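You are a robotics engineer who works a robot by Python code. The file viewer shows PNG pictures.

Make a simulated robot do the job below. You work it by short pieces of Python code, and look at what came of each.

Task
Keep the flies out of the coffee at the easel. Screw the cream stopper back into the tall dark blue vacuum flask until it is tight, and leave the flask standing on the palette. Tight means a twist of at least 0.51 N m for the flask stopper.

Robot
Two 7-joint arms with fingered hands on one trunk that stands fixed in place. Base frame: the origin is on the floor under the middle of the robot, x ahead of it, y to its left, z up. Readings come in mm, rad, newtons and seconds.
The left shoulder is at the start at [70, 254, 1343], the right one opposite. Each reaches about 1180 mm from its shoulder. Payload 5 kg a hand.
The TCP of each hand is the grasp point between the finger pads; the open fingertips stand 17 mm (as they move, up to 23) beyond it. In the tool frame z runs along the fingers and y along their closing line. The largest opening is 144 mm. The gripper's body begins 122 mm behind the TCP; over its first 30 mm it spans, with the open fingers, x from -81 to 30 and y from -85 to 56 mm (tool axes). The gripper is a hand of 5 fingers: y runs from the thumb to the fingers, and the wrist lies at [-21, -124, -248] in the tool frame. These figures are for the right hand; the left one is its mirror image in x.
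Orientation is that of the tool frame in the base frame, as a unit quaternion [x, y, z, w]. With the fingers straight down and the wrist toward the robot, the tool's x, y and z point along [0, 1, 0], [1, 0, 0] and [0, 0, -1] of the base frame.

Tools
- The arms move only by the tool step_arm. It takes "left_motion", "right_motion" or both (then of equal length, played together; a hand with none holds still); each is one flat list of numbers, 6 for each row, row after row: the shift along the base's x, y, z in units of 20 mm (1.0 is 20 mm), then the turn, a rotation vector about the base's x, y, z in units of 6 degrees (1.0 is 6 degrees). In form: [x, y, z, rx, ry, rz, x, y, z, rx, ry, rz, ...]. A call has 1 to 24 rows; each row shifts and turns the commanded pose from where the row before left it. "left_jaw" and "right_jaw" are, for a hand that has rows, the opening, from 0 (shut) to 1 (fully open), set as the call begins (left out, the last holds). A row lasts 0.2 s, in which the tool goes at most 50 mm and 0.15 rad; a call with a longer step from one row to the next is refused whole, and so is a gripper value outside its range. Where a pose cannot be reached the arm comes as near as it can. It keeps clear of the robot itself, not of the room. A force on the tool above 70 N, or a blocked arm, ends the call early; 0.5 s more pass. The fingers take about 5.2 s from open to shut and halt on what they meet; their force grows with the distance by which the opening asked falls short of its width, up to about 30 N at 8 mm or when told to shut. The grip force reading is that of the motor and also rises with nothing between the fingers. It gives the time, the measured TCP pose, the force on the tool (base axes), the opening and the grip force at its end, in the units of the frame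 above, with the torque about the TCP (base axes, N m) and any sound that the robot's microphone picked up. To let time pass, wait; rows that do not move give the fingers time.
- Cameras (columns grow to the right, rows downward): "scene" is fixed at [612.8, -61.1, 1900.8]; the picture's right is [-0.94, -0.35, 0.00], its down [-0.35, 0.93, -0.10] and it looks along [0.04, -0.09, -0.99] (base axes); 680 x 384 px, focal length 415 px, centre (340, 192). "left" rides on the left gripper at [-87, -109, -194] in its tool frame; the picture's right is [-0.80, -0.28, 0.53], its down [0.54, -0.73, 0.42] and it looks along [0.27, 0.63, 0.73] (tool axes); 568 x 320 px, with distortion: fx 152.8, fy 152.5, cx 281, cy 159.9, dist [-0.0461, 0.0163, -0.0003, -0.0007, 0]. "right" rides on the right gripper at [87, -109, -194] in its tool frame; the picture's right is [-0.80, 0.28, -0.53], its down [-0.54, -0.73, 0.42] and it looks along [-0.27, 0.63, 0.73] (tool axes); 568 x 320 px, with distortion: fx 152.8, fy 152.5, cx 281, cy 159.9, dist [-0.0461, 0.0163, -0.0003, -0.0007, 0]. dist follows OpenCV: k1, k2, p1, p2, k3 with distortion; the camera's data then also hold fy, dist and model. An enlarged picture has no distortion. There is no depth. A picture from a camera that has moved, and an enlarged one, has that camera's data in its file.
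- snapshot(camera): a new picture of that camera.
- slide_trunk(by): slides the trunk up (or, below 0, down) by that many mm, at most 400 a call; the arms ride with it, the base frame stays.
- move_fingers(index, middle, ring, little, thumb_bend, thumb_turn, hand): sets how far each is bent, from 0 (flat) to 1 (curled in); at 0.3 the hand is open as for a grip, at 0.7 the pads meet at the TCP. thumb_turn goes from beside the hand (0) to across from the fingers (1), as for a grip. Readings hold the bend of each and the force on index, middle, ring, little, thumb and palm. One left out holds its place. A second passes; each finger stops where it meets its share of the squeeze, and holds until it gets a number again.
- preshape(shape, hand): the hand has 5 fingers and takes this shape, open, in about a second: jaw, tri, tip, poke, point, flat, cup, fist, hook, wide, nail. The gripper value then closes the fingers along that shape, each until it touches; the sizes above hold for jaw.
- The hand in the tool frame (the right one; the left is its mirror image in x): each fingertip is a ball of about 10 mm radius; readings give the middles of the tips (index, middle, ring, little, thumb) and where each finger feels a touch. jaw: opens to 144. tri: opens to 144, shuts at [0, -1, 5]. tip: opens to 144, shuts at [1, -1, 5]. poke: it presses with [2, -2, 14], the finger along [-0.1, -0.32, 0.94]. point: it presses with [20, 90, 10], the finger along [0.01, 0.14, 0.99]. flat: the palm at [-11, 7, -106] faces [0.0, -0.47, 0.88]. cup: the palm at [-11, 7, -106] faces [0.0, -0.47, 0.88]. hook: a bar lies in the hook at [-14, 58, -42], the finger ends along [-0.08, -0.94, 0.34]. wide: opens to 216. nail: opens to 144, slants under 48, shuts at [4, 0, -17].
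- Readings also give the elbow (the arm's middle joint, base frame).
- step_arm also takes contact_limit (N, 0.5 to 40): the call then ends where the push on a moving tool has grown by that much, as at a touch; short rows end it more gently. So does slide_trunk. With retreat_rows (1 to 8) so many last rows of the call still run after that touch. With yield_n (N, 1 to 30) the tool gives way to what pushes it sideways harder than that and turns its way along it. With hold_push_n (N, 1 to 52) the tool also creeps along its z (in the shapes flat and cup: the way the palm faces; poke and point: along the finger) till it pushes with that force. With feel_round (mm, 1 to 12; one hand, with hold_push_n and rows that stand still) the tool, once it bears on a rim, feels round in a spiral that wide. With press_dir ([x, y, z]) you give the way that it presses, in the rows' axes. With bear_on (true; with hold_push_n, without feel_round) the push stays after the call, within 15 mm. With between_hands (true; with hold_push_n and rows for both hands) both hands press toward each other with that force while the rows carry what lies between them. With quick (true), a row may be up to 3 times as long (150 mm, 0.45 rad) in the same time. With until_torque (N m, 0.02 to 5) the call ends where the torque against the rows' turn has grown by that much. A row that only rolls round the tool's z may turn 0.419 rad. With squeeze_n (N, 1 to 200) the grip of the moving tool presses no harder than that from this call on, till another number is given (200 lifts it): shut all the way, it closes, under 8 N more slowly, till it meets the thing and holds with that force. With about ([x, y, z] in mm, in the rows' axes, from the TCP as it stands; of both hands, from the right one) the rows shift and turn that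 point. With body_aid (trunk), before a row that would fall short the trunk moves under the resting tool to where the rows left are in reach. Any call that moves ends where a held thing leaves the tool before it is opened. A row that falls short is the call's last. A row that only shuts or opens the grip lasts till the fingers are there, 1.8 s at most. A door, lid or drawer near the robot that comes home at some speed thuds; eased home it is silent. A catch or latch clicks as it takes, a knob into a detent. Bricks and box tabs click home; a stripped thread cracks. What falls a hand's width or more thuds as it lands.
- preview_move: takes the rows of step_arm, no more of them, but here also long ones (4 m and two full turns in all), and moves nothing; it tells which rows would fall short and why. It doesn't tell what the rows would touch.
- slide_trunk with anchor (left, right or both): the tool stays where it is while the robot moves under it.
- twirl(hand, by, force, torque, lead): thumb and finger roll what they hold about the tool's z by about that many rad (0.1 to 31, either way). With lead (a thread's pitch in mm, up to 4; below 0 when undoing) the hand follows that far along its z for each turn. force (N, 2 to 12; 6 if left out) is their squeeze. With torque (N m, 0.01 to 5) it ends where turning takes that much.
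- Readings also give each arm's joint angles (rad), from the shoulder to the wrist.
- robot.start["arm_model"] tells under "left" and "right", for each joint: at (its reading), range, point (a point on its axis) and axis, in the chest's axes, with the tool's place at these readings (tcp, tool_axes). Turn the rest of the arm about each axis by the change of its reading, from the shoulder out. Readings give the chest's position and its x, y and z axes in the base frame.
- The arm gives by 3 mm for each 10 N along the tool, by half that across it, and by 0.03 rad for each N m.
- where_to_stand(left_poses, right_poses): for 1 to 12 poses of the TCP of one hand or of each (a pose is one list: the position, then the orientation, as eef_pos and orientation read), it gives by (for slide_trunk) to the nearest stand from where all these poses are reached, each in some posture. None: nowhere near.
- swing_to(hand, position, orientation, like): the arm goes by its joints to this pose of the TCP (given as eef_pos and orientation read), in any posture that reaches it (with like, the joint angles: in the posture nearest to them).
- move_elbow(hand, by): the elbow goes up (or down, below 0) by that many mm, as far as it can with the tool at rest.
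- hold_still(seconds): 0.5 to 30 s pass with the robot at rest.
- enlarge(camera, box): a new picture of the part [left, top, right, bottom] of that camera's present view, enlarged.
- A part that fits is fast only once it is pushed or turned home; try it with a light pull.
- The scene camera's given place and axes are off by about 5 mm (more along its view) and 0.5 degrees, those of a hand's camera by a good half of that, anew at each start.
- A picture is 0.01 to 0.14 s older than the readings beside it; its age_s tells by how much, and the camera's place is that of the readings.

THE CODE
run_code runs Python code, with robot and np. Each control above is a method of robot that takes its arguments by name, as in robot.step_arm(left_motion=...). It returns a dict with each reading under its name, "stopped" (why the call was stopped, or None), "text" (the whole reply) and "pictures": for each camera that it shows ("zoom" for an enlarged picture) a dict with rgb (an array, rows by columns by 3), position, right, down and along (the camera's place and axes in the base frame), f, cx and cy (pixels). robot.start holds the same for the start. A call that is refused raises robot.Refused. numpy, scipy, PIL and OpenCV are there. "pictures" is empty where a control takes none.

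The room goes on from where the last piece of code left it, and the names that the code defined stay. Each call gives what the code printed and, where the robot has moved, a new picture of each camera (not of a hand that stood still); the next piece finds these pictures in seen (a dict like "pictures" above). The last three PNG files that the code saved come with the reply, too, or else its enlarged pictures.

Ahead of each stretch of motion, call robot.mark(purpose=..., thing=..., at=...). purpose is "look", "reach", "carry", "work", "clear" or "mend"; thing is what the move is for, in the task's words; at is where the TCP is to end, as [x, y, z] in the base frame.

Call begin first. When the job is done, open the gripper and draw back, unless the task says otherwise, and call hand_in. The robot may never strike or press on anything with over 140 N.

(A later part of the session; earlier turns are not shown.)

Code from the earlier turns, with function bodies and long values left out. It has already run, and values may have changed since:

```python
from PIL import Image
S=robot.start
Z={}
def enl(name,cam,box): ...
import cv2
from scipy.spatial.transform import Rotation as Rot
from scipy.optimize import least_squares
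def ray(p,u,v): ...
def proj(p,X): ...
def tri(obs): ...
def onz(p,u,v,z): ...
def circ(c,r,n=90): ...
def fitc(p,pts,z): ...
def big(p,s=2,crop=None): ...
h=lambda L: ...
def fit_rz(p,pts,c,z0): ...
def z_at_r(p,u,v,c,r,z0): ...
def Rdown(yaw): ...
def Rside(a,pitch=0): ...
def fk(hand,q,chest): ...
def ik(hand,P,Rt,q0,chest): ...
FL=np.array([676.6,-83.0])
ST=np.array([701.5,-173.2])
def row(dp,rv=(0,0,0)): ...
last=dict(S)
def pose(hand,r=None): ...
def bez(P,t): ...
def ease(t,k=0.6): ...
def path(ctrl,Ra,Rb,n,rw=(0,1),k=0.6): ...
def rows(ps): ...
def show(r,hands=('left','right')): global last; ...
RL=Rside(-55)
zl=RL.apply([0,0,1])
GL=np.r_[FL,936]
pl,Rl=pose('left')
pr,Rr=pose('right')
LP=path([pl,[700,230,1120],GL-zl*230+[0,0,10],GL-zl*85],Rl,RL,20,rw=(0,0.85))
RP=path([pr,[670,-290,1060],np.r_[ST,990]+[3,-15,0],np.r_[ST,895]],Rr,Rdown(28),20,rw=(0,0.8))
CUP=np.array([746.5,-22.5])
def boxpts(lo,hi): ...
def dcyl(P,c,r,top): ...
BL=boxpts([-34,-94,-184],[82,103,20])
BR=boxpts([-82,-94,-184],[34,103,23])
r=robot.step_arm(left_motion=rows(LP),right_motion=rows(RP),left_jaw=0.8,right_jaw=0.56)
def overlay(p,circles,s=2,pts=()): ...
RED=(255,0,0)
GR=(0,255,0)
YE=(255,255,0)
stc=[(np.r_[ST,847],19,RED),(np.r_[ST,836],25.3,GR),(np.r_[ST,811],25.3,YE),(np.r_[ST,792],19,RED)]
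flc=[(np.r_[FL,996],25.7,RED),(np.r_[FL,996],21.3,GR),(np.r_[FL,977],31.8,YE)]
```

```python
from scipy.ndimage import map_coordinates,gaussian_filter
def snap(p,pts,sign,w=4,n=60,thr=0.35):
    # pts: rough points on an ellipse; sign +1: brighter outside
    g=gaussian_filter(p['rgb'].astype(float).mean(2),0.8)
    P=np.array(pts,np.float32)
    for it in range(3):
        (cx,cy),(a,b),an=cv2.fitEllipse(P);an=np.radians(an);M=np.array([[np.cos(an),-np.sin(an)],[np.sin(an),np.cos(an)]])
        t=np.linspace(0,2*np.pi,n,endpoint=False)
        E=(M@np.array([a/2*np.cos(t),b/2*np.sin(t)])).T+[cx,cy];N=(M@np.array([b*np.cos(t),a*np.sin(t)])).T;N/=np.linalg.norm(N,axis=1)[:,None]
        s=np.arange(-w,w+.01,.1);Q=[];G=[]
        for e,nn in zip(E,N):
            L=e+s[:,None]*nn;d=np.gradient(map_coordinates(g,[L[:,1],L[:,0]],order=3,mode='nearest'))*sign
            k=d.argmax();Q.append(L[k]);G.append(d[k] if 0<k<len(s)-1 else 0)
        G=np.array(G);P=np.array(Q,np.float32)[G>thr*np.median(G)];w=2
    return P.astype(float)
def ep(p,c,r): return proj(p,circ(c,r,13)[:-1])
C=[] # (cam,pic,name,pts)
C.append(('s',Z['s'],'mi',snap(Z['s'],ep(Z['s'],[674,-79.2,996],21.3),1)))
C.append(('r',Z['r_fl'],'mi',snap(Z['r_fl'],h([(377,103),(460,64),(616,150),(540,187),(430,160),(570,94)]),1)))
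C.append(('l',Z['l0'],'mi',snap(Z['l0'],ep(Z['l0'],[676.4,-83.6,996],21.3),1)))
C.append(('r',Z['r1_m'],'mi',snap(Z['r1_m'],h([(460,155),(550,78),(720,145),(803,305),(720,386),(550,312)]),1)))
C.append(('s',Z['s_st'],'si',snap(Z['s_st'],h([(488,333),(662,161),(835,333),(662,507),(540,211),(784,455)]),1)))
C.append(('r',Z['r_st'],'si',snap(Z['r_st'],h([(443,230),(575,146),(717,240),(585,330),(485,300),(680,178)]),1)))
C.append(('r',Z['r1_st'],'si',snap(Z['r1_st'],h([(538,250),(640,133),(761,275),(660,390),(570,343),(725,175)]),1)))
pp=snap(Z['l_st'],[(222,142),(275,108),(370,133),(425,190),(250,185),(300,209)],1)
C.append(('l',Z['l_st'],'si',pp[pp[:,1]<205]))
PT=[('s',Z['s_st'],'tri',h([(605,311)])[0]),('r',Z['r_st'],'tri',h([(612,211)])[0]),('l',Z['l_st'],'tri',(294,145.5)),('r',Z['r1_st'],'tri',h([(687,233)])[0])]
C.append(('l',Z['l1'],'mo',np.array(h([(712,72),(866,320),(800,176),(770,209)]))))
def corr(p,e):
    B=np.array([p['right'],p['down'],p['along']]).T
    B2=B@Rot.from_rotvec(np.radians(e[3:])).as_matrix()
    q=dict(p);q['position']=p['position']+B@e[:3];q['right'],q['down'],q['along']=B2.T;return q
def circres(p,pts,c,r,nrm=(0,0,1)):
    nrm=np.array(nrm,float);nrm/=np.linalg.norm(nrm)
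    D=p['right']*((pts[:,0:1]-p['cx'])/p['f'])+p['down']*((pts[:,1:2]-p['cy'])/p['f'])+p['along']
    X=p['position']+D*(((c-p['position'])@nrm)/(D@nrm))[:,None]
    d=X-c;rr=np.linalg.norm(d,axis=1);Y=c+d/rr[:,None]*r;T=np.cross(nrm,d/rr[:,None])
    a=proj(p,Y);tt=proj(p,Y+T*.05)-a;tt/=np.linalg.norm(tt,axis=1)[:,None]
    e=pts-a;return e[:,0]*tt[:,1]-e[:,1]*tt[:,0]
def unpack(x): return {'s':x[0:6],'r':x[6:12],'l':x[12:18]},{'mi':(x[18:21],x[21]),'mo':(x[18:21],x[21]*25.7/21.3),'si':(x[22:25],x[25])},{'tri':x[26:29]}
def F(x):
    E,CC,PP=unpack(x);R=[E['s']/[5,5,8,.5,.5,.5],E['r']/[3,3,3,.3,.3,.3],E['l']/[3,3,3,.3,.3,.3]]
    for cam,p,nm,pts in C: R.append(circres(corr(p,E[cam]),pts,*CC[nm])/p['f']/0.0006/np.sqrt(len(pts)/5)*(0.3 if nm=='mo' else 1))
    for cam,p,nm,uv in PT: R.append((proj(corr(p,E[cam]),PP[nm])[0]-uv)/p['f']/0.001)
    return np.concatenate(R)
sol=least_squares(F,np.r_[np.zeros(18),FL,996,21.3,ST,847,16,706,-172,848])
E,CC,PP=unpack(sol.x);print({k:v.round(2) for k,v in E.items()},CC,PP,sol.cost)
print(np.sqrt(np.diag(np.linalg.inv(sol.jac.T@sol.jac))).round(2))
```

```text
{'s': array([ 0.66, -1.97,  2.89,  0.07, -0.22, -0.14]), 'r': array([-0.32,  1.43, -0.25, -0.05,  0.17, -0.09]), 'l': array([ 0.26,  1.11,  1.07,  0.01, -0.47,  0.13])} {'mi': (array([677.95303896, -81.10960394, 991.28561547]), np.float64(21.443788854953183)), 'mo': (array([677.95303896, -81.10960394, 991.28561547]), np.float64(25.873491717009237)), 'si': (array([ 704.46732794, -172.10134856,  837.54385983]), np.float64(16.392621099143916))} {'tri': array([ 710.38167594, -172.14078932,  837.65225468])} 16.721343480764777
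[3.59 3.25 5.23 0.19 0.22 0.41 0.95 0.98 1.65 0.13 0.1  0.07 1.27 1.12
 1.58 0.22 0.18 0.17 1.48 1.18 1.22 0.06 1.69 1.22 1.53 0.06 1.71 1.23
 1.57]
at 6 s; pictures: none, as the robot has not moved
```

```python
for cam,p,nm,pts in C:
    e=circres(corr(p,E[cam]),pts,*CC[nm]);print(cam,nm,len(pts),'rms px',np.sqrt((e**2).mean()).round(2),'f',p['f'])
for cam,p,nm,uv in PT: print(cam,(proj(corr(p,E[cam]),PP[nm])[0]-uv).round(1))
cs=lambda k:corr(Z[k],E[k[0]])
print('red',tri([(cs('s0'),311,40),(cs('r0'),419,226),(cs('l0'),298,47),(cs('r1_st'),425,88)]))
print('blue',tri([(cs('s0'),253,39),(cs('r0'),429,201),(cs('l0'),243,23)]))
ST=CC['si'][0][:2].copy();FL=CC['mi'][0][:2].copy();zt=CC['si'][0][2]
p=cs('r1_st')
print('edge',fit_rz(p,h([(427,280),(470,410),(600,486),(450,185),(520,457)]),ST,826))
for r_ in (25.5,26,26.5): print(r_,'head top',z_at_r(p,*h([(440,355)])[0],ST,r_,826),'head bottom',z_at_r(p,*h([(357,410)])[0],ST,r_,800), z_at_r(cs('r_st'),290,248,ST,r_,800))
for r_ in (18,19,20,21): print('plug bottom',r_,z_at_r(cs('r_st'),290,256,ST,r_,780),z_at_r(p,*h([(343,365)])[0],ST,r_,780))
stc=[(np.r_[ST,zt],19.4,RED),(np.r_[ST,zt-11],26,GR),(np.r_[ST,zt-36],26,YE),(np.r_[ST,zt-55],19.5,RED)]
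Image.fromarray(overlay(p,stc)).save('a.png');Image.fromarray(overlay(cs('r_st'),stc)).save('b.png')
enl('l1b','left',[250,205,350,295])
Image.fromarray(overlay(cs('l1b'),stc,pts=[pose('right')[0]+pose('right')[1].apply(t) for t in last['right_fingertips']])).save('c.png')
```

```text
s mi 60 rms px 0.2 f 2345.0
r mi 60 rms px 0.09 f 548.2
l mi 60 rms px 0.13 f 390.1
r mi 60 rms px 0.15 f 680.1
s si 60 rms px 0.41 f 5695.0
r si 60 rms px 0.67 f 1481.0
r si 59 rms px 0.81 f 1087.5
l si 45 rms px 0.71 f 1092.5
l mo 4 rms px 2.1 f 768.6
s [-1.1  0.1]
r [ 0.2 -0.1]
l [ 0.2 -0.5]
r [-0.6 -0.2]
red (array([ 773.3, -187.3,  784.5]), [0.2, 1.1, 0.2, 0.9])
blue (array([ 812. , -173.5,  783.7]), [0.2, 1.0, 0.9])
edge (array([ 25.4, 824.4]), np.float64(0.47))
25.5 head top [824.5] head bottom [794.2] [799.6]
26 head top [825.6] head bottom [795.5] [800.6]
26.5 head top [826.7] head bottom [796.7] [801.6]
plug bottom 18 [778.8] [774.4]
plug bottom 19 [780.8] [777.1]
plug bottom 20 [782.8] [779.7]
plug bottom 21 [784.9] [782.4]
at 6 s; pictures: a.png, b.png, c.png
```

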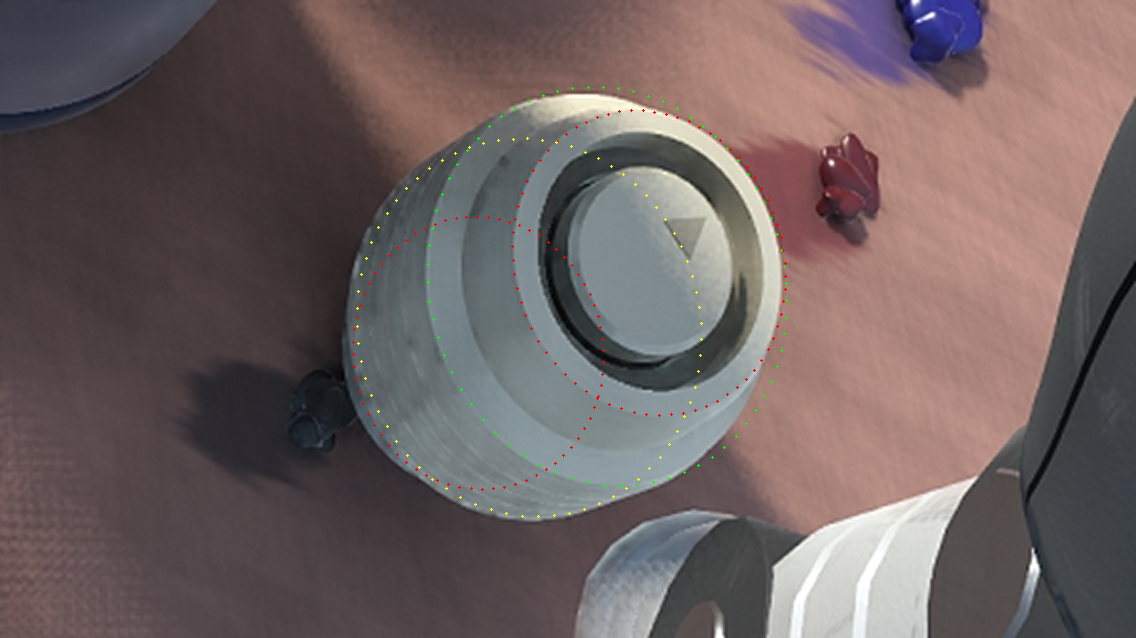

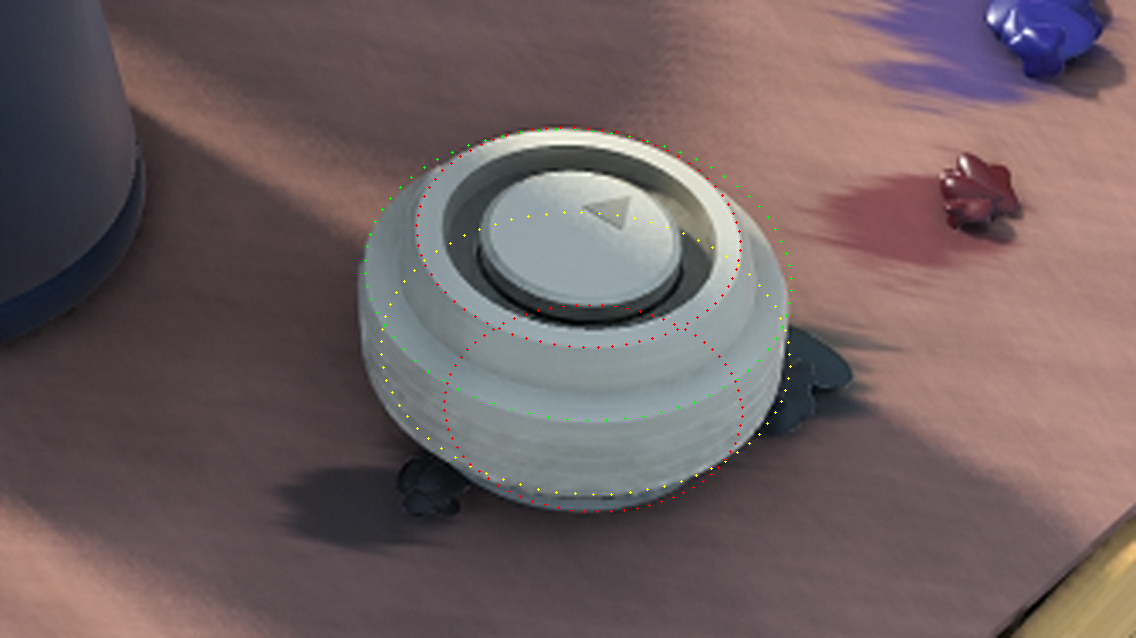

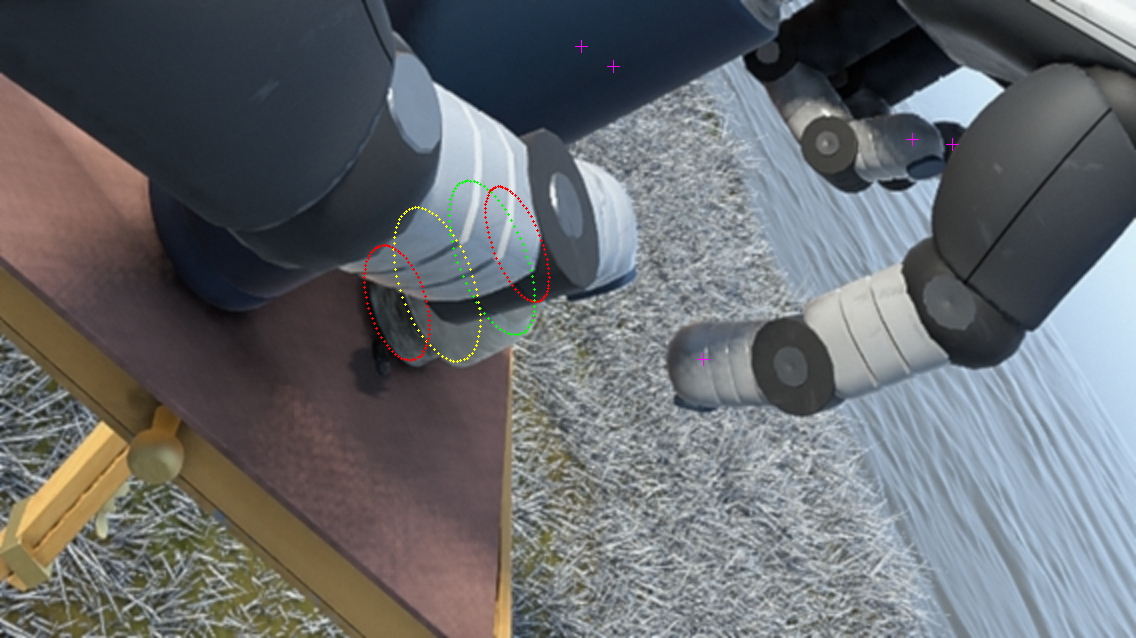

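```python
def F2(x):
    E_,CC_,PP_=unpack(x);R=[E_['s']/[5,5,8,.5,.5,.5],E_['r']/[3,3,3,.3,.3,.3],E_['l']/[3,3,3,.3,.3,.3]]
    for cam,p,nm,pts in C:
        n=np.r_[x[29:31],1] if nm[0]=='m' else np.r_[x[31:33],1]
        R.append(circres(corr(p,E_[cam]),pts,*CC_[nm],n)/p['f']/0.0006/np.sqrt(len(pts)/5)*(0.3 if nm=='mo' else 1))
    for cam,p,nm,uv in PT: R.append((proj(corr(p,E_[cam]),PP_[nm])[0]-uv)/p['f']/0.001)
    return np.concatenate(R)
s2=least_squares(F2,np.r_[sol.x,0,0,0,0]);print(s2.cost,s2.x[18:].round(3))
for cam,p,nm,pts in C[:-1]:
    f=least_squares(lambda x:circres(corr(p,E[cam]),pts,x[:3],CC[nm][1],np.r_[x[3:],1]),np.r_[CC[nm][0],0,0]);print(cam,nm,f.x.round(3),np.sqrt((f.fun**2).mean()).round(2))
flc=[(np.r_[FL,991.3],25.9,RED),(np.r_[FL,971],32.3,YE),(np.r_[FL,880],32.3,YE),(np.r_[FL,783],32.3,GR)]
Image.fromarray(overlay(cs('r_fl'),flc)).save('a.png')
enl('r1_f','right',[185,76,294,196]);Image.fromarray(overlay(cs('r1_f'),flc)).save('b.png')
Image.fromarray(overlay(cs('l0'),flc)).save('c.png')
```

```text
8.696375393750055 [ 6.77873e+02 -8.09320e+01  9.90964e+02  2.14550e+01  7.04211e+02
 -1.71987e+02  8.37384e+02  1.64780e+01  7.10104e+02 -1.72014e+02
  8.37491e+02 -1.00000e-03  0.00000e+00  4.50000e-02 -2.20000e-02]
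s mi [ 6.77947e+02 -8.10210e+01  9.92007e+02  1.70000e-02  1.00000e-02] 0.14
r mi [ 6.77980e+02 -8.11030e+01  9.91273e+02  1.00000e-03 -0.00000e+00] 0.08
l mi [ 6.77864e+02 -8.14490e+01  9.90486e+02  1.10000e-02 -2.00000e-03] 0.08
r mi [ 6.77792e+02 -8.12060e+01  9.91418e+02  1.00000e-03 -2.00000e-03] 0.07
s si [ 7.04227e+02 -1.71902e+02  8.40162e+02  4.20000e-02  1.00000e-03] 0.24
r si [ 7.03197e+02 -1.73192e+02  8.40295e+02  4.90000e-02 -2.00000e-02] 0.22
r si [ 7.03780e+02 -1.71983e+02  8.38758e+02  4.10000e-02 -2.50000e-02] 0.22
l si [ 7.04651e+02 -1.70707e+02  8.40607e+02  4.40000e-02 -2.50000e-02] 0.11
at 6 s; pictures: a.png, b.png, c.png
```

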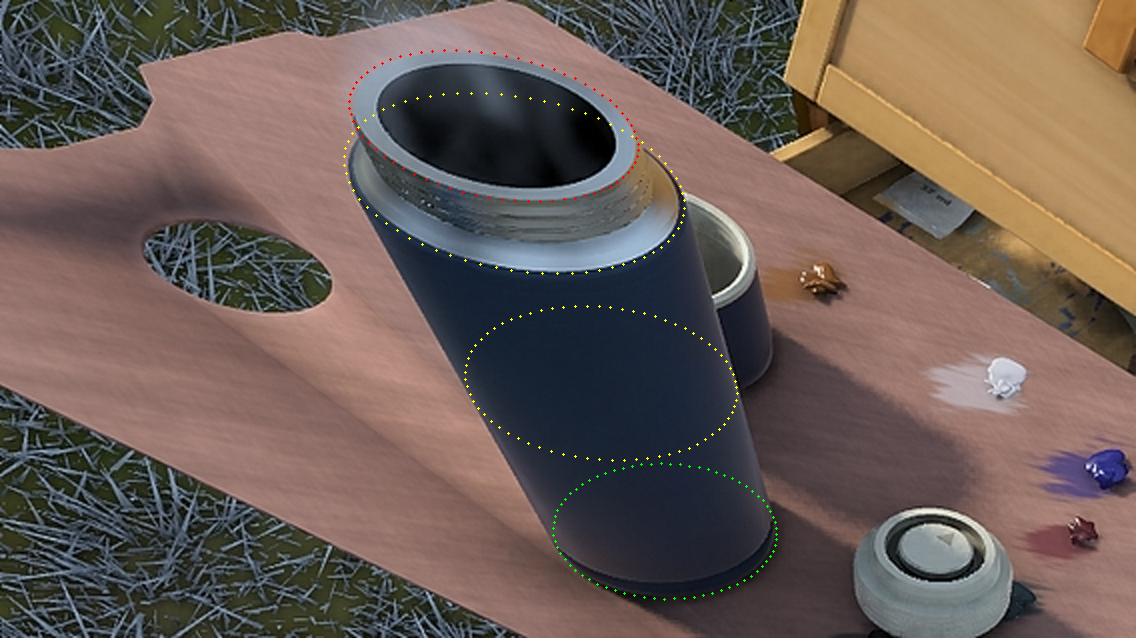

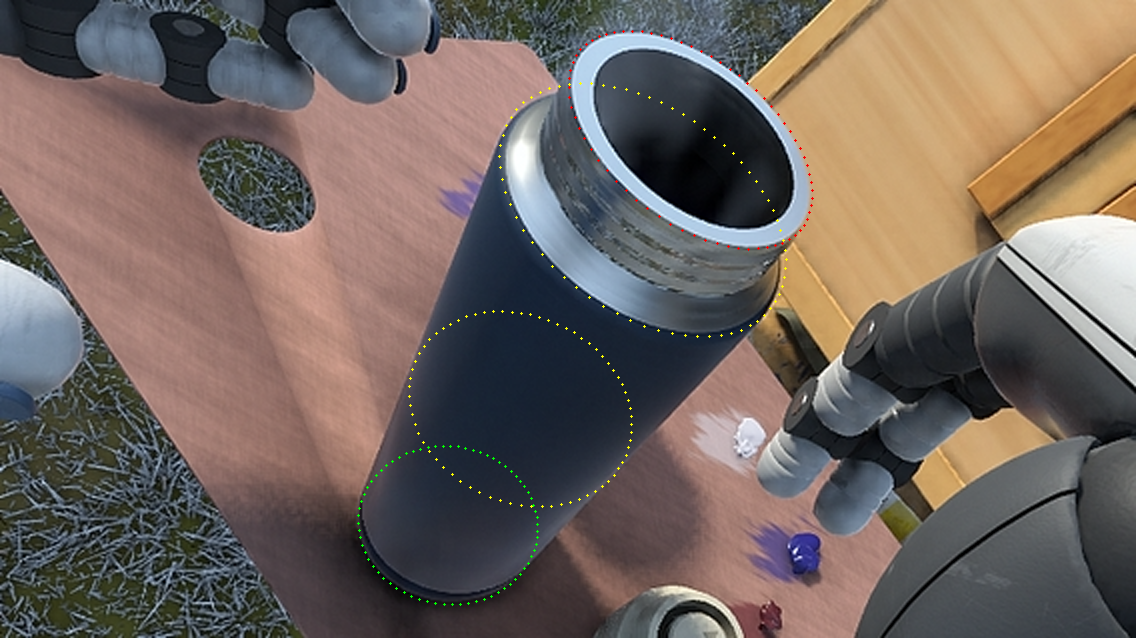

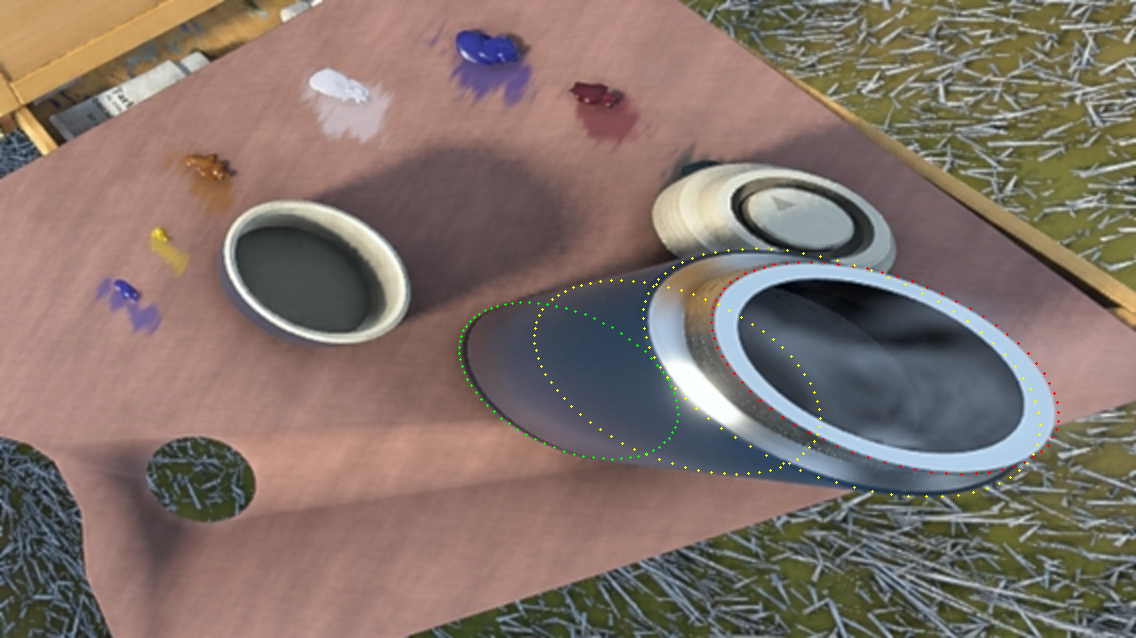

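```python
E,CC,PP=unpack(s2.x)
FL=CC['mi'][0][:2].copy();ZM=CC['mi'][0][2];top=CC['si'][0].copy()
ns=np.r_[s2.x[31:33],1];ns/=np.linalg.norm(ns)
def tilt(n): 
    n=np.array(n,float)/np.linalg.norm(n);a=np.cross([0,0,1],n);return Rot.from_rotvec(a/max(np.linalg.norm(a),1e-9)*np.arccos(n[2]))
RG=tilt(ns)*Rdown(28);GRP=top-21*ns
GL=np.r_[FL,932]+zl*1.5
pl,Rl=pose('left');pr,Rr=pose('right')
LP=path([pl,GL],Rl,RL,8);RP=path([pr,GRP+ns*40,GRP],Rr,RG,8,rw=(0,0.5))
robot.mark(purpose='reach',thing='cream stopper (right hand), vacuum flask (left hand)',at=[float(x) for x in GRP])
r=robot.step_arm(left_motion=rows(LP),right_motion=rows(RP),left_jaw=0.62,right_jaw=0.5);show(r);print(GL,GRP)
```

```text
t 8.1 stopped None
   left_eef_pos: [678.0, -81.2, 931.9]
   left_orientation: [0.325, 0.627, -0.324, 0.629]
   left_force: [0.1, -0.3, 0.9]
   left_moment: [0.03, 0.03, 0.01]
   left_gripper_width: 90.5
   left_gripper_force: 0.0
   left_shape: jaw
   left_bend: [0.45, 0.45, 0.45, 0.48, 0.44, 0.99]
   left_finger forces: [0.1, 0.0, 0.0, 0.0, 0.0, 0.1]
   left_fingertips: [[-7.7, 54.2, 5.9], [14.3, 54.6, 6.5], [39.3, 56.4, 0.3], [59.0, 50.3, -15.2], [0.6, -55.3, 5.0]]
   left_joint angles: [-0.178, -0.117, -0.354, 1.854, -0.148, -0.147, 1.546]
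   left_elbow: [20.6, 187.2, 880.9]
   right_eef_pos: [701.7, -170.7, 815.5]
   right_orientation: [0.515, 0.857, -0.001, -0.026]
   right_force: [0.5, -0.1, -0.4]
   right_moment: [0.02, 0.01, 0.0]
   right_gripper_width: 72.7
   right_gripper_force: 0.1
   right_shape: tri
   right_bend: [0.5, 0.5, 0.95, 0.96, 0.5, 1.0]
   right_finger forces: [0.0, 0.0, 0.0, 0.0, 0.0, 0.0]
   right_fingertips: [[12.2, 46.8, 6.2], [-13.3, 46.7, 4.7], [-35.2, -9.9, -78.0], [-51.7, -12.1, -86.9], [0.8, -47.3, 3.4]]
   right_joint angles: [0.485, 0.654, -0.712, 1.831, 0.689, -1.143, 0.272]
   right_elbow: [271.5, -521.1, 1017.0]
   left joints allow a turn about the tool's z of: [5.061, -0.175]
   right joints allow a turn about the tool's z of: [1.571, -3.316]
   trunk travel left (down, up): [-441.0, 499.0]
   chest position: [5.2, -1.5, 1342.8]
[678.73316729 -82.1605055  932.        ] [ 703.26506299 -171.52622259  816.41010909]
at 8 s; pictures: scene, right, left
```

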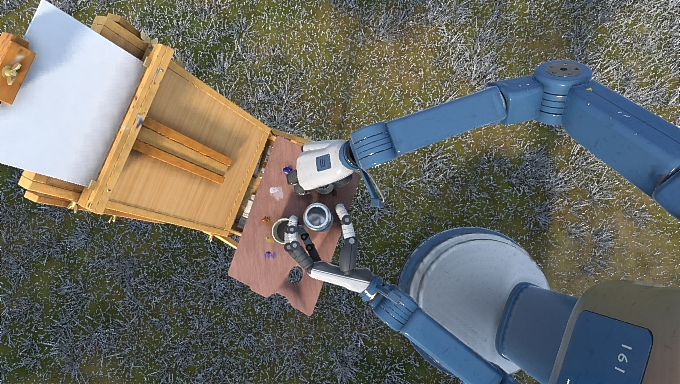

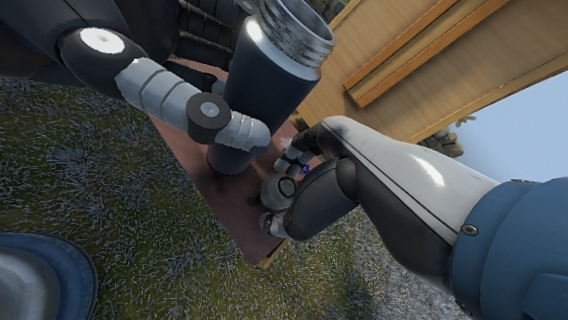

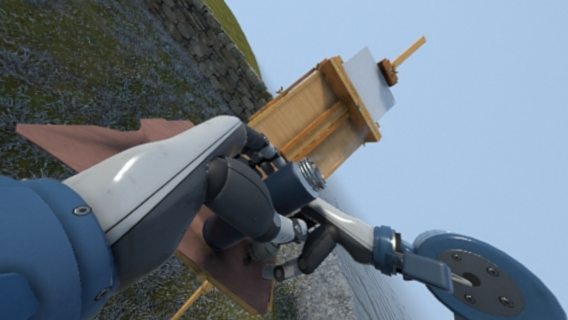

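```python
pl,Rl=pose('left');pr,Rr=pose('right')
r=robot.step_arm(left_motion=row(GL-pl)+[0]*6*7,right_motion=row(GRP-pr)+[0]*6*7,left_jaw=0.0,right_jaw=0.0);show(r)
enl('r2','right',[240,140,330,240]);enl('l2','left',[230,140,340,290]);enl('s2','scene',[260,140,380,280])
```

```text
t 10.2 stopped None
   left_eef_pos: [679.7, -83.5, 931.7]
   left_orientation: [0.327, 0.628, -0.323, 0.628]
   left_force: [0.8, 0.1, 0.1]
   left_mean force: [0.36, -0.04, 0.08]
   left_moment: [0.11, -0.09, -0.04]
   left_gripper_width: 55.5
   left_gripper_force: 30.1
   left_shape: jaw
   left_bend: [0.55, 0.55, 0.55, 0.46, 0.54, 1.0]
   left_finger forces: [14.7, 8.2, 4.1, 0.1, 26.5, 0.0]
   left_fingertips: [[-8.0, 36.1, 4.3], [16.2, 36.8, 5.1], [39.4, 36.9, -0.4], [60.1, 55.1, -16.1], [-0.5, -40.2, 4.7]]
   left_touch: [[-8.2, 30.6, 3.3], [15.8, 29.1, 1.8], [39.3, 30.3, 0.2], -, [-1.2, -33.8, -0.6]]
   left_joint angles: [-0.173, -0.112, -0.363, 1.85, -0.22, -0.147, 1.62]
   left_elbow: [23.7, 190.1, 880.7]
   right_eef_pos: [704.2, -170.6, 816.2]
   right_orientation: [0.515, 0.857, -0.001, -0.026]
   right_force: [-1.1, 0.0, 0.3]
   right_mean force: [0.03, 0.14, 0.08]
   right_moment: [0.01, -0.04, -0.01]
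   right_gripper_width: 42.1
   right_gripper_force: 30.0
   right_shape: tri
   right_bend: [0.58, 0.59, 1.0, 1.0, 0.57, 1.0]
   right_finger forces: [13.1, 13.4, 0.1, 0.0, 27.7, 0.1]
   right_fingertips: [[12.4, 31.0, 4.9], [-13.7, 30.2, 5.0], [-34.9, -9.1, -87.6], [-52.7, -9.0, -96.0], [0.0, -34.0, 3.0]]
   right_touch: [[9.5, 23.6, 4.8], [-9.8, 23.0, 5.3], -, -, [0.0, -26.5, 3.9]]
   right_joint angles: [0.489, 0.654, -0.712, 1.829, 0.693, -1.143, 0.269]
   right_elbow: [275.7, -518.4, 1014.5]
   left joints allow a turn about the tool's z of: [5.061, -0.175]
   right joints allow a turn about the tool's z of: [1.571, -3.316]
   trunk travel left (down, up): [-441.0, 499.0]
   chest position: [5.2, -1.4, 1342.6]
at 10 s; pictures: scene, right, left, 029_zoom.png, 030_zoom.png, 031_zoom.png
```

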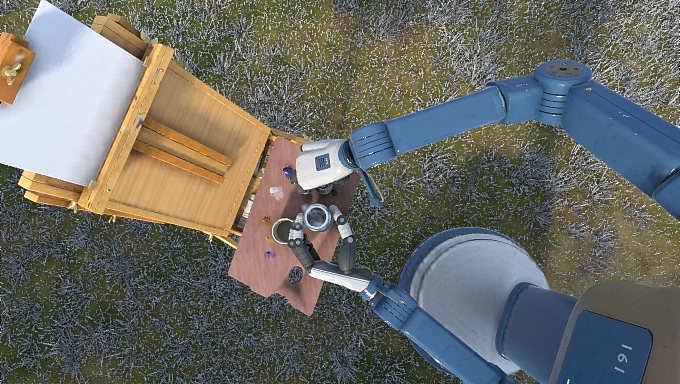

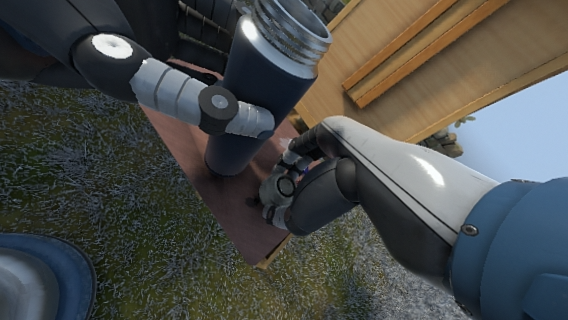

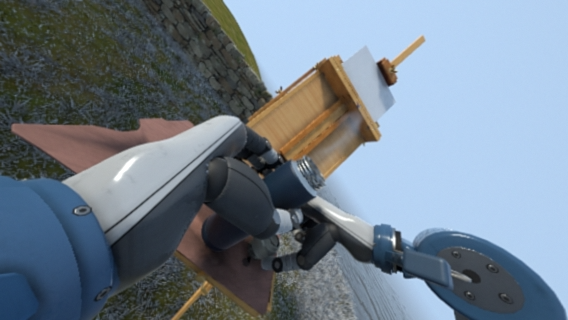

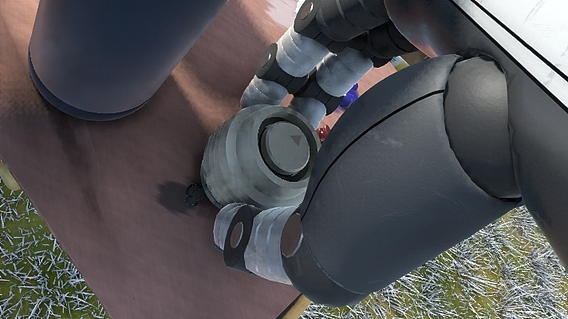

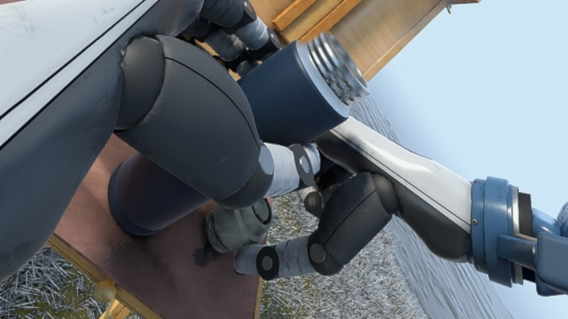

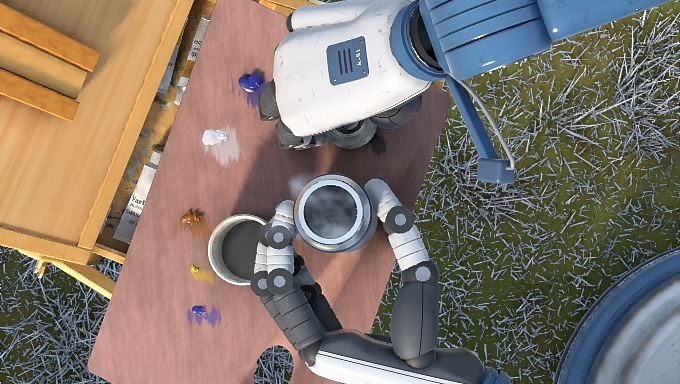

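```python
enl('s3','scene',[290,180,350,248]);enl('r3','right',[190,0,345,185]);enl('l3','left',[280,145,340,200]);enl('r3s','right',[252,162,308,216])
p=cs('s3');pts=snap(p,ep(p,np.r_[FL+[-1,-1],ZM],21.45),1,w=8)
f=least_squares(lambda x:circres(p,pts,np.r_[x[:2],ZM],x[2]),np.r_[FL,21.4]);print('mouth now',f.x.round(2),FL,np.sqrt((f.fun**2).mean()))
FL2=f.x[:2]
flc=[(np.r_[FL2,ZM],25.5,RED),(np.r_[FL2,ZM],21.45,GR),(np.r_[FL2,971],31.8,YE),(np.r_[FL,783],32,GR)]
Image.fromarray(overlay(cs('r3'),flc)).save('a.png');Image.fromarray(overlay(cs('l3'),flc)).save('b.png')
pr,Rr=pose('right')
def tcirc(im,p,c,n,r,col,s=2):
    X=c+tilt(n).apply(circ([0,0,0],r,72))
    for u,v in proj(p,X)*s+(s-1)/2: cv2.circle(im,(int(round(u)),int(round(v))),1,col,-1)
p=cs('r3s');im=big(p)
n=-Rr.apply([0,0,1]);t0=pr+Rr.apply([0,-0.8,-21.2])
for d,r_,col in ((0,16.45,RED),(11.5,25.4,GR),(36,25.6,YE),(55,19.5,RED)): tcirc(im,p,t0-n*d,n,r_,col)
Image.fromarray(im).save('c.png')
```

```text
mouth now [677.35 -79.02  21.48] [677.87280263 -80.93177743] 0.13938526013744454
at 10 s; pictures: a.png, b.png, c.png
```

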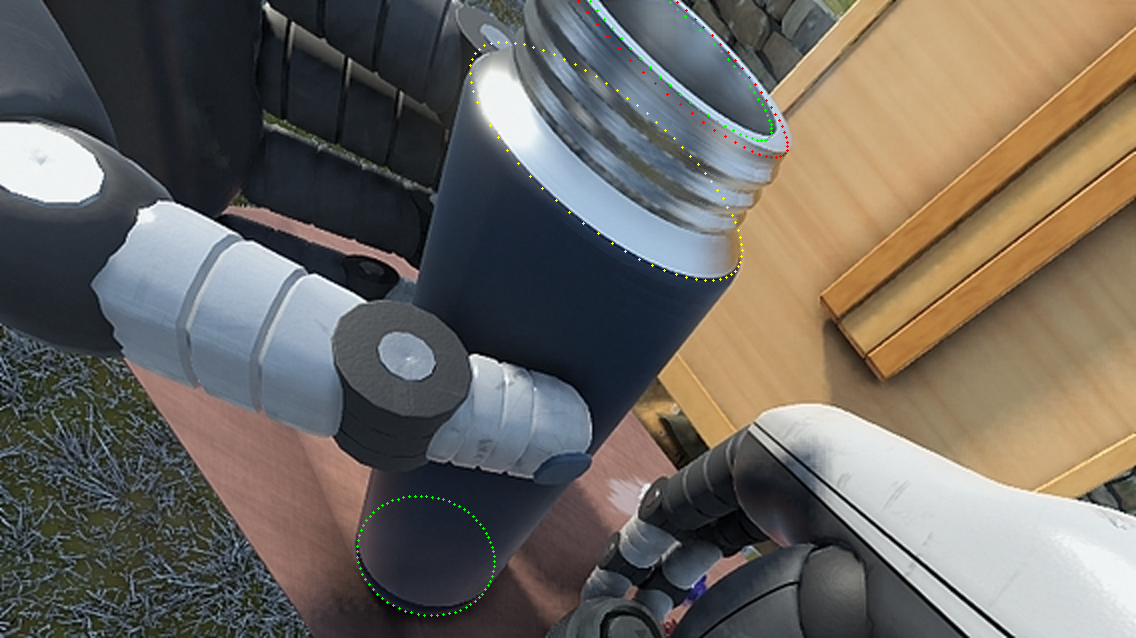

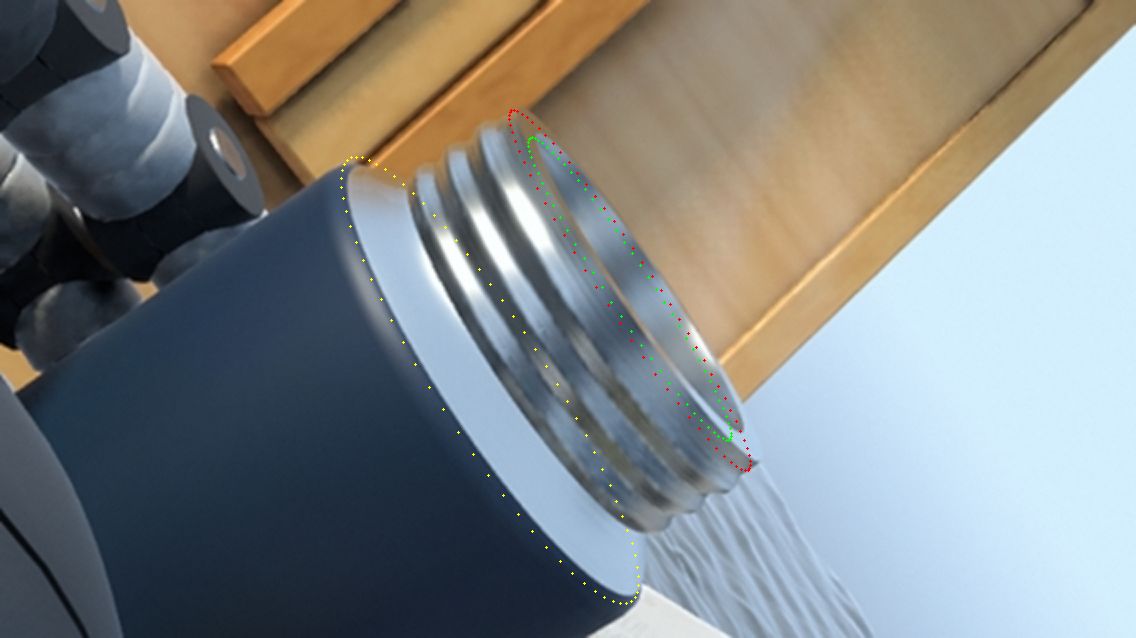

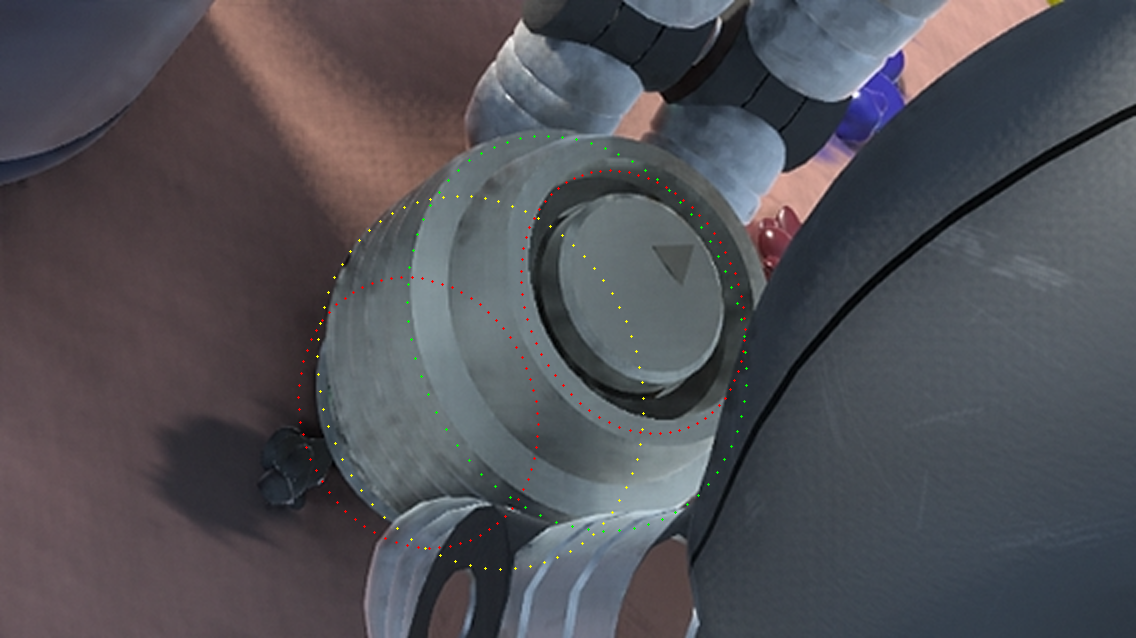

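```python
p=cs('r3s');pts=snap(p,h([(528,260),(605,176),(700,220),(745,325),(670,419),(570,370)]),1,w=3)
pts=pts[pts[:,0]<368]
f=least_squares(lambda x:circres(p,pts,x[:3],16.47,np.r_[x[3:],1]),np.r_[t0,0,0],loss='soft_l1',f_scale=.3);nn=np.r_[f.x[3:],1];nn/=np.linalg.norm(nn)
print(f.x.round(3),np.sqrt((f.fun**2).mean()),'tool',Rr.inv().apply(f.x[:3]-pr).round(2),Rr.inv().apply(nn).round(3))
im=big(p)
for d,r_,col in ((0,16.45,RED),(11.5,25.4,GR),(36,25.6,YE),(55,19.5,RED)): tcirc(im,p,f.x[:3]-nn*d,nn,r_,col)
Image.fromarray(im).save('a.png')
enl('l3b','left',[195,205,300,280]);p=cs('l3b');im=big(p)
im=(255*(im/255)**0.6).astype(np.uint8)
for d,r_,col in ((0,16.45,RED),(11.5,25.4,GR),(36,25.6,YE),(55,19.5,RED)): tcirc(im,p,f.x[:3]-nn*d,nn,r_,col)
tcirc(im,p,np.r_[FL,783],[0,0,1],32,GR);tcirc(im,p,np.r_[FL,850],[0,0,1],32,GR)
Image.fromarray(im).save('b.png')
enl('r3b','right',[195,130,275,185]);p=cs('r3b');im=big(p);im=(255*(im/255)**0.6).astype(np.uint8)
tcirc(im,p,np.r_[FL,783],[0,0,1],32,GR);tcirc(im,p,np.r_[FL,850],[0,0,1],32,GR);Image.fromarray(im).save('c.png')
```

```text
[ 7.08669e+02 -1.71628e+02  8.31823e+02  1.86000e-01  2.70000e-02] 0.5827062803204178 tool [ -2.32   3.02 -15.83] [-0.019  0.146 -0.989]
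at 10 s; pictures: a.png, b.png, c.png
```

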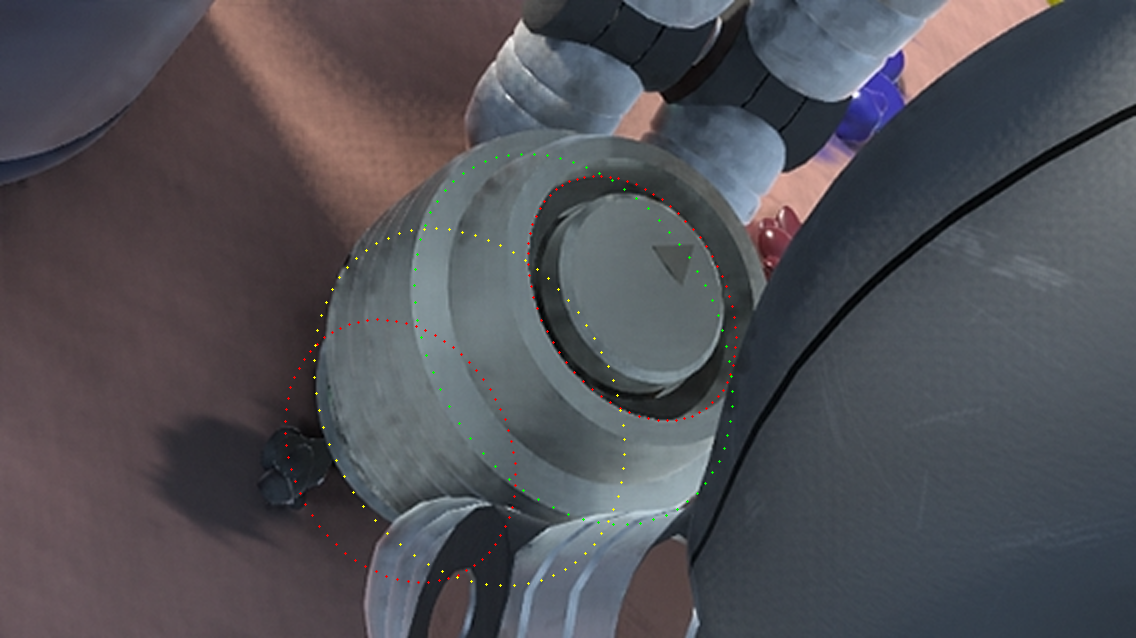

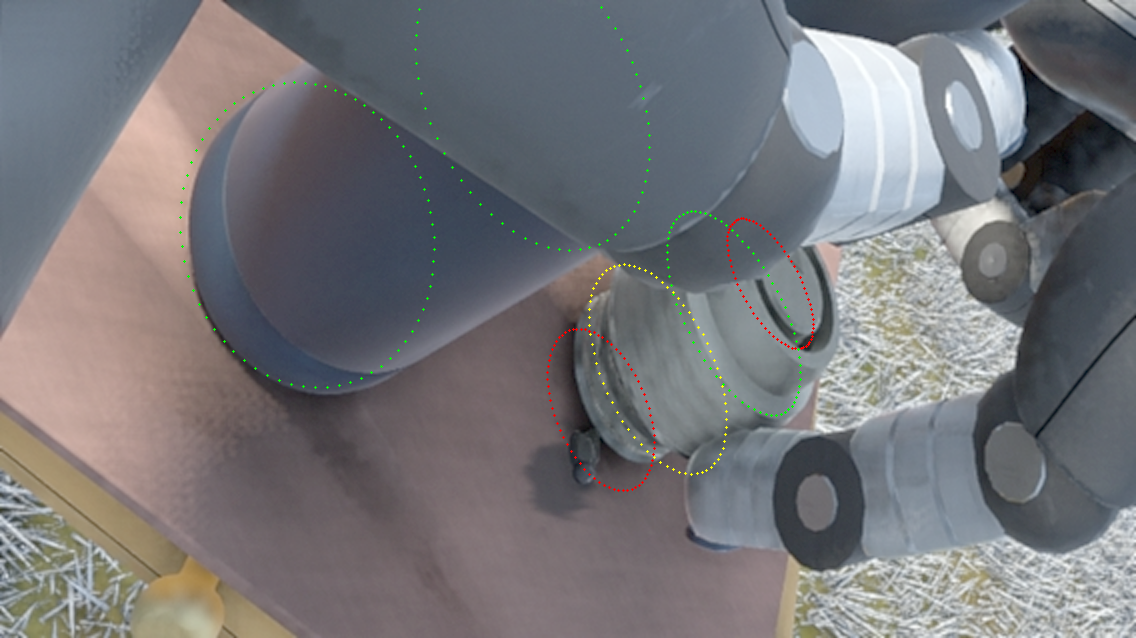

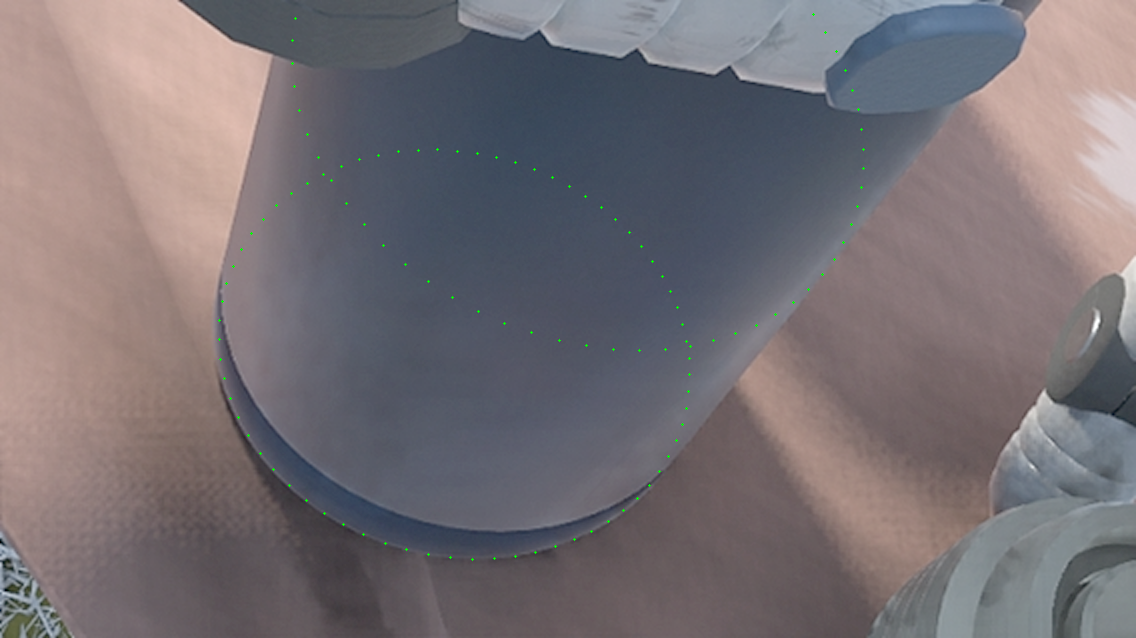

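```python
pr,Rr=pose('right')
YAW0=185
HOV=np.r_[FL2,ZM+34+16]
n=24;ps=[]
ctrl=[pr,pr+[0,-4,170],pr+[4,-14,290],np.r_[FL2+[8,-30],1100],np.r_[FL2,1085],HOV]
w=np.r_[0,0,0,0,0.25,0.65,np.ones(16),0.8,0.45];yaws=28+np.r_[0,np.cumsum(w)]/w.sum()*(YAW0-28-3)
YAW0=yaws[-1]
T0=(Rr*Rdown(28).inv()).as_rotvec()
tt=np.r_[0,np.cumsum(np.r_[0.5,0.9,np.ones(19)*1.05,0.9,0.7,0.4])];tt/=tt[-1]
for i in range(n+1):
    ps.append((bez(ctrl,tt[i]),Rot.from_rotvec(T0*np.clip(1-(i-1)/4,0,1))*Rdown(yaws[i])))
HB=np.vstack([boxpts([-26,-50,-30],[26,50,16]),boxpts([-82,-80,-184],[34,85,-30])]);SB=np.vstack([circ([0,0,34],20),circ([0,0,15],26)])
for (a,Ra),y in zip(ps,yaws): print(a.round(),round(y),round(dcyl(a+Ra.apply(HB),FL2,32,ZM)),round(dcyl(a+Ra.apply(SB),FL2,32,ZM)))
RW=np.array(rows(ps)).reshape(-1,6);print((np.linalg.norm(RW[:,:3],axis=1)*20).max(),np.radians(np.linalg.norm(RW[:,3:],axis=1)*6).max())
print(robot.preview_move(right_motion=rows(ps))['text'])
print(robot.preview_move(right_motion=rows(ps[::3])+row([0,0,-28])+row([0,0,0],[0,0,-np.radians(20)])*15)['text'])
```

```text
[ 704. -171.  816.] 28 29 37
[ 704. -171.  834.] 28 30 37
[ 704. -172.  865.] 28 30 38
[ 704. -172.  899.] 28 30 39
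[ 704. -172.  930.] 28 30 39
[ 704. -172.  959.] 30 27 38
[ 703. -170.  984.] 36 31 36
[ 702. -167. 1006.] 44 22 33
[ 701. -163. 1025.] 53 22 35
[ 700. -158. 1041.] 61 34 34
[ 698. -152. 1054.] 70 47 38
[ 696. -145. 1065.] 78 58 43
[ 694. -138. 1073.] 87 66 48
[ 692. -130. 1078.] 95 71 53
[ 690. -122. 1081.] 104 74 56
[ 687. -114. 1083.] 112 76 58
[ 685. -107. 1082.] 120 75 57
[ 683. -100. 1080.] 129 73 55
[ 681.  -94. 1076.] 137 69 51
[ 680.  -88. 1071.] 146 64 46
[ 679.  -84. 1065.] 154 58 40
[ 678.  -81. 1058.] 163 51 33
[ 678.  -80. 1051.] 171 44 26
[ 677.  -79. 1045.] 178 38 20
[ 677.  -79. 1041.] 182 34 16
33.905710412753436 0.14808854259345883
every row is in reach
right fingertips at the last pose, as now bent (base frame): [[647.0, -93.0, 1037.0], [647.0, -68.0, 1037.0], [685.0, -46.0, 1131.0], [684.0, -29.0, 1139.0], [711.0, -79.0, 1038.0]]
every row is in reach
right fingertips at the last pose, as now bent (base frame): [[673.0, -113.0, 1009.0], [652.0, -101.0, 1009.0], [651.0, -56.0, 1102.0], [636.0, -48.0, 1111.0], [693.0, -50.0, 1010.0]]
at 10 s; pictures: scene
```

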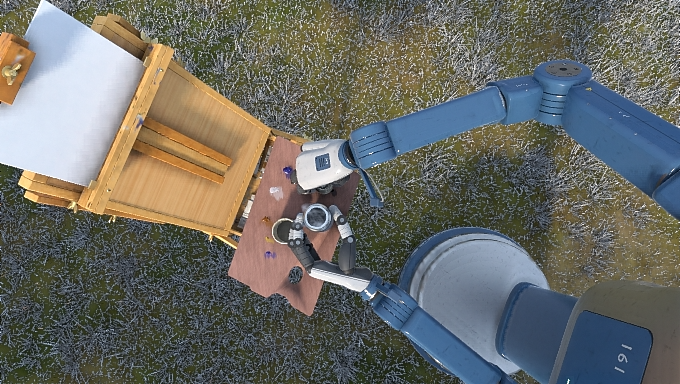

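```python
robot.mark(purpose='carry',thing='cream stopper',at=[float(x) for x in HOV])
r=robot.step_arm(right_motion=rows(ps));show(r)
enl('r4','right',[222,160,318,232]);enl('l4','left',[280,120,385,205])
Image.fromarray(big(Z['r4'])).save('a.png');Image.fromarray(big(Z['l4'])).save('b.png')
```

```text
t 15.5 stopped None
   left_eef_pos: [679.7, -83.3, 931.6]
   left_orientation: [0.325, 0.628, -0.324, 0.628]
   left_force: [-0.1, 0.4, 1.0]
   left_moment: [0.07, -0.03, -0.02]
   left_gripper_width: 54.8
   left_gripper_force: 30.0
   left_shape: jaw
   left_bend: [0.56, 0.55, 0.55, 0.46, 0.55, 1.0]
   left_finger forces: [14.4, 8.2, 4.6, 0.0, 26.9, 0.0]
   left_fingertips: [[-8.0, 36.1, 4.3], [15.9, 37.3, 5.6], [39.4, 36.9, -0.4], [59.8, 54.1, -16.3], [-0.5, -40.2, 4.7]]
   left_touch: [[-8.9, 29.8, 1.8], [15.0, 29.1, 1.9], [38.2, 29.9, -0.1], -, [-0.2, -32.6, 0.3]]
   left_joint angles: [-0.175, -0.112, -0.365, 1.857, -0.222, -0.154, 1.62]
   left_elbow: [20.8, 189.9, 877.6]
   right_eef_pos: [677.5, -80.7, 1042.3]
   right_orientation: [0.72, -0.694, -0.002, -0.003]
   right_force: [-0.1, -0.8, 0.0]
   right_moment: [-0.02, 0.01, 0.0]
   right_gripper_width: 41.8
   right_gripper_force: 29.9
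   right_shape: tri
   right_bend: [0.59, 0.59, 1.0, 1.0, 0.57, 1.0]
   right_finger forces: [13.1, 13.4, 0.0, 0.0, 27.8, 0.1]
   right_fingertips: [[12.4, 31.0, 4.9], [-13.7, 30.2, 5.0], [-34.7, -7.7, -93.3], [-51.9, -7.9, -100.1], [0.0, -34.0, 3.0]]
   right_touch: [[9.5, 23.2, 5.0], [-11.3, 23.1, 5.6], -, -, [-0.3, -25.7, 3.9]]
   right_joint angles: [1.557, 0.367, -1.653, 1.328, 2.103, -1.859, -2.159]
   right_elbow: [518.3, -387.2, 1334.0]
   right joints allow a turn about the tool's z of: [4.887, -1.047]
   trunk travel left (down, up): [-441.0, 499.0]
   chest position: [6.5, -0.1, 1341.2]
at 15 s; pictures: scene, right, a.png, b.png
```

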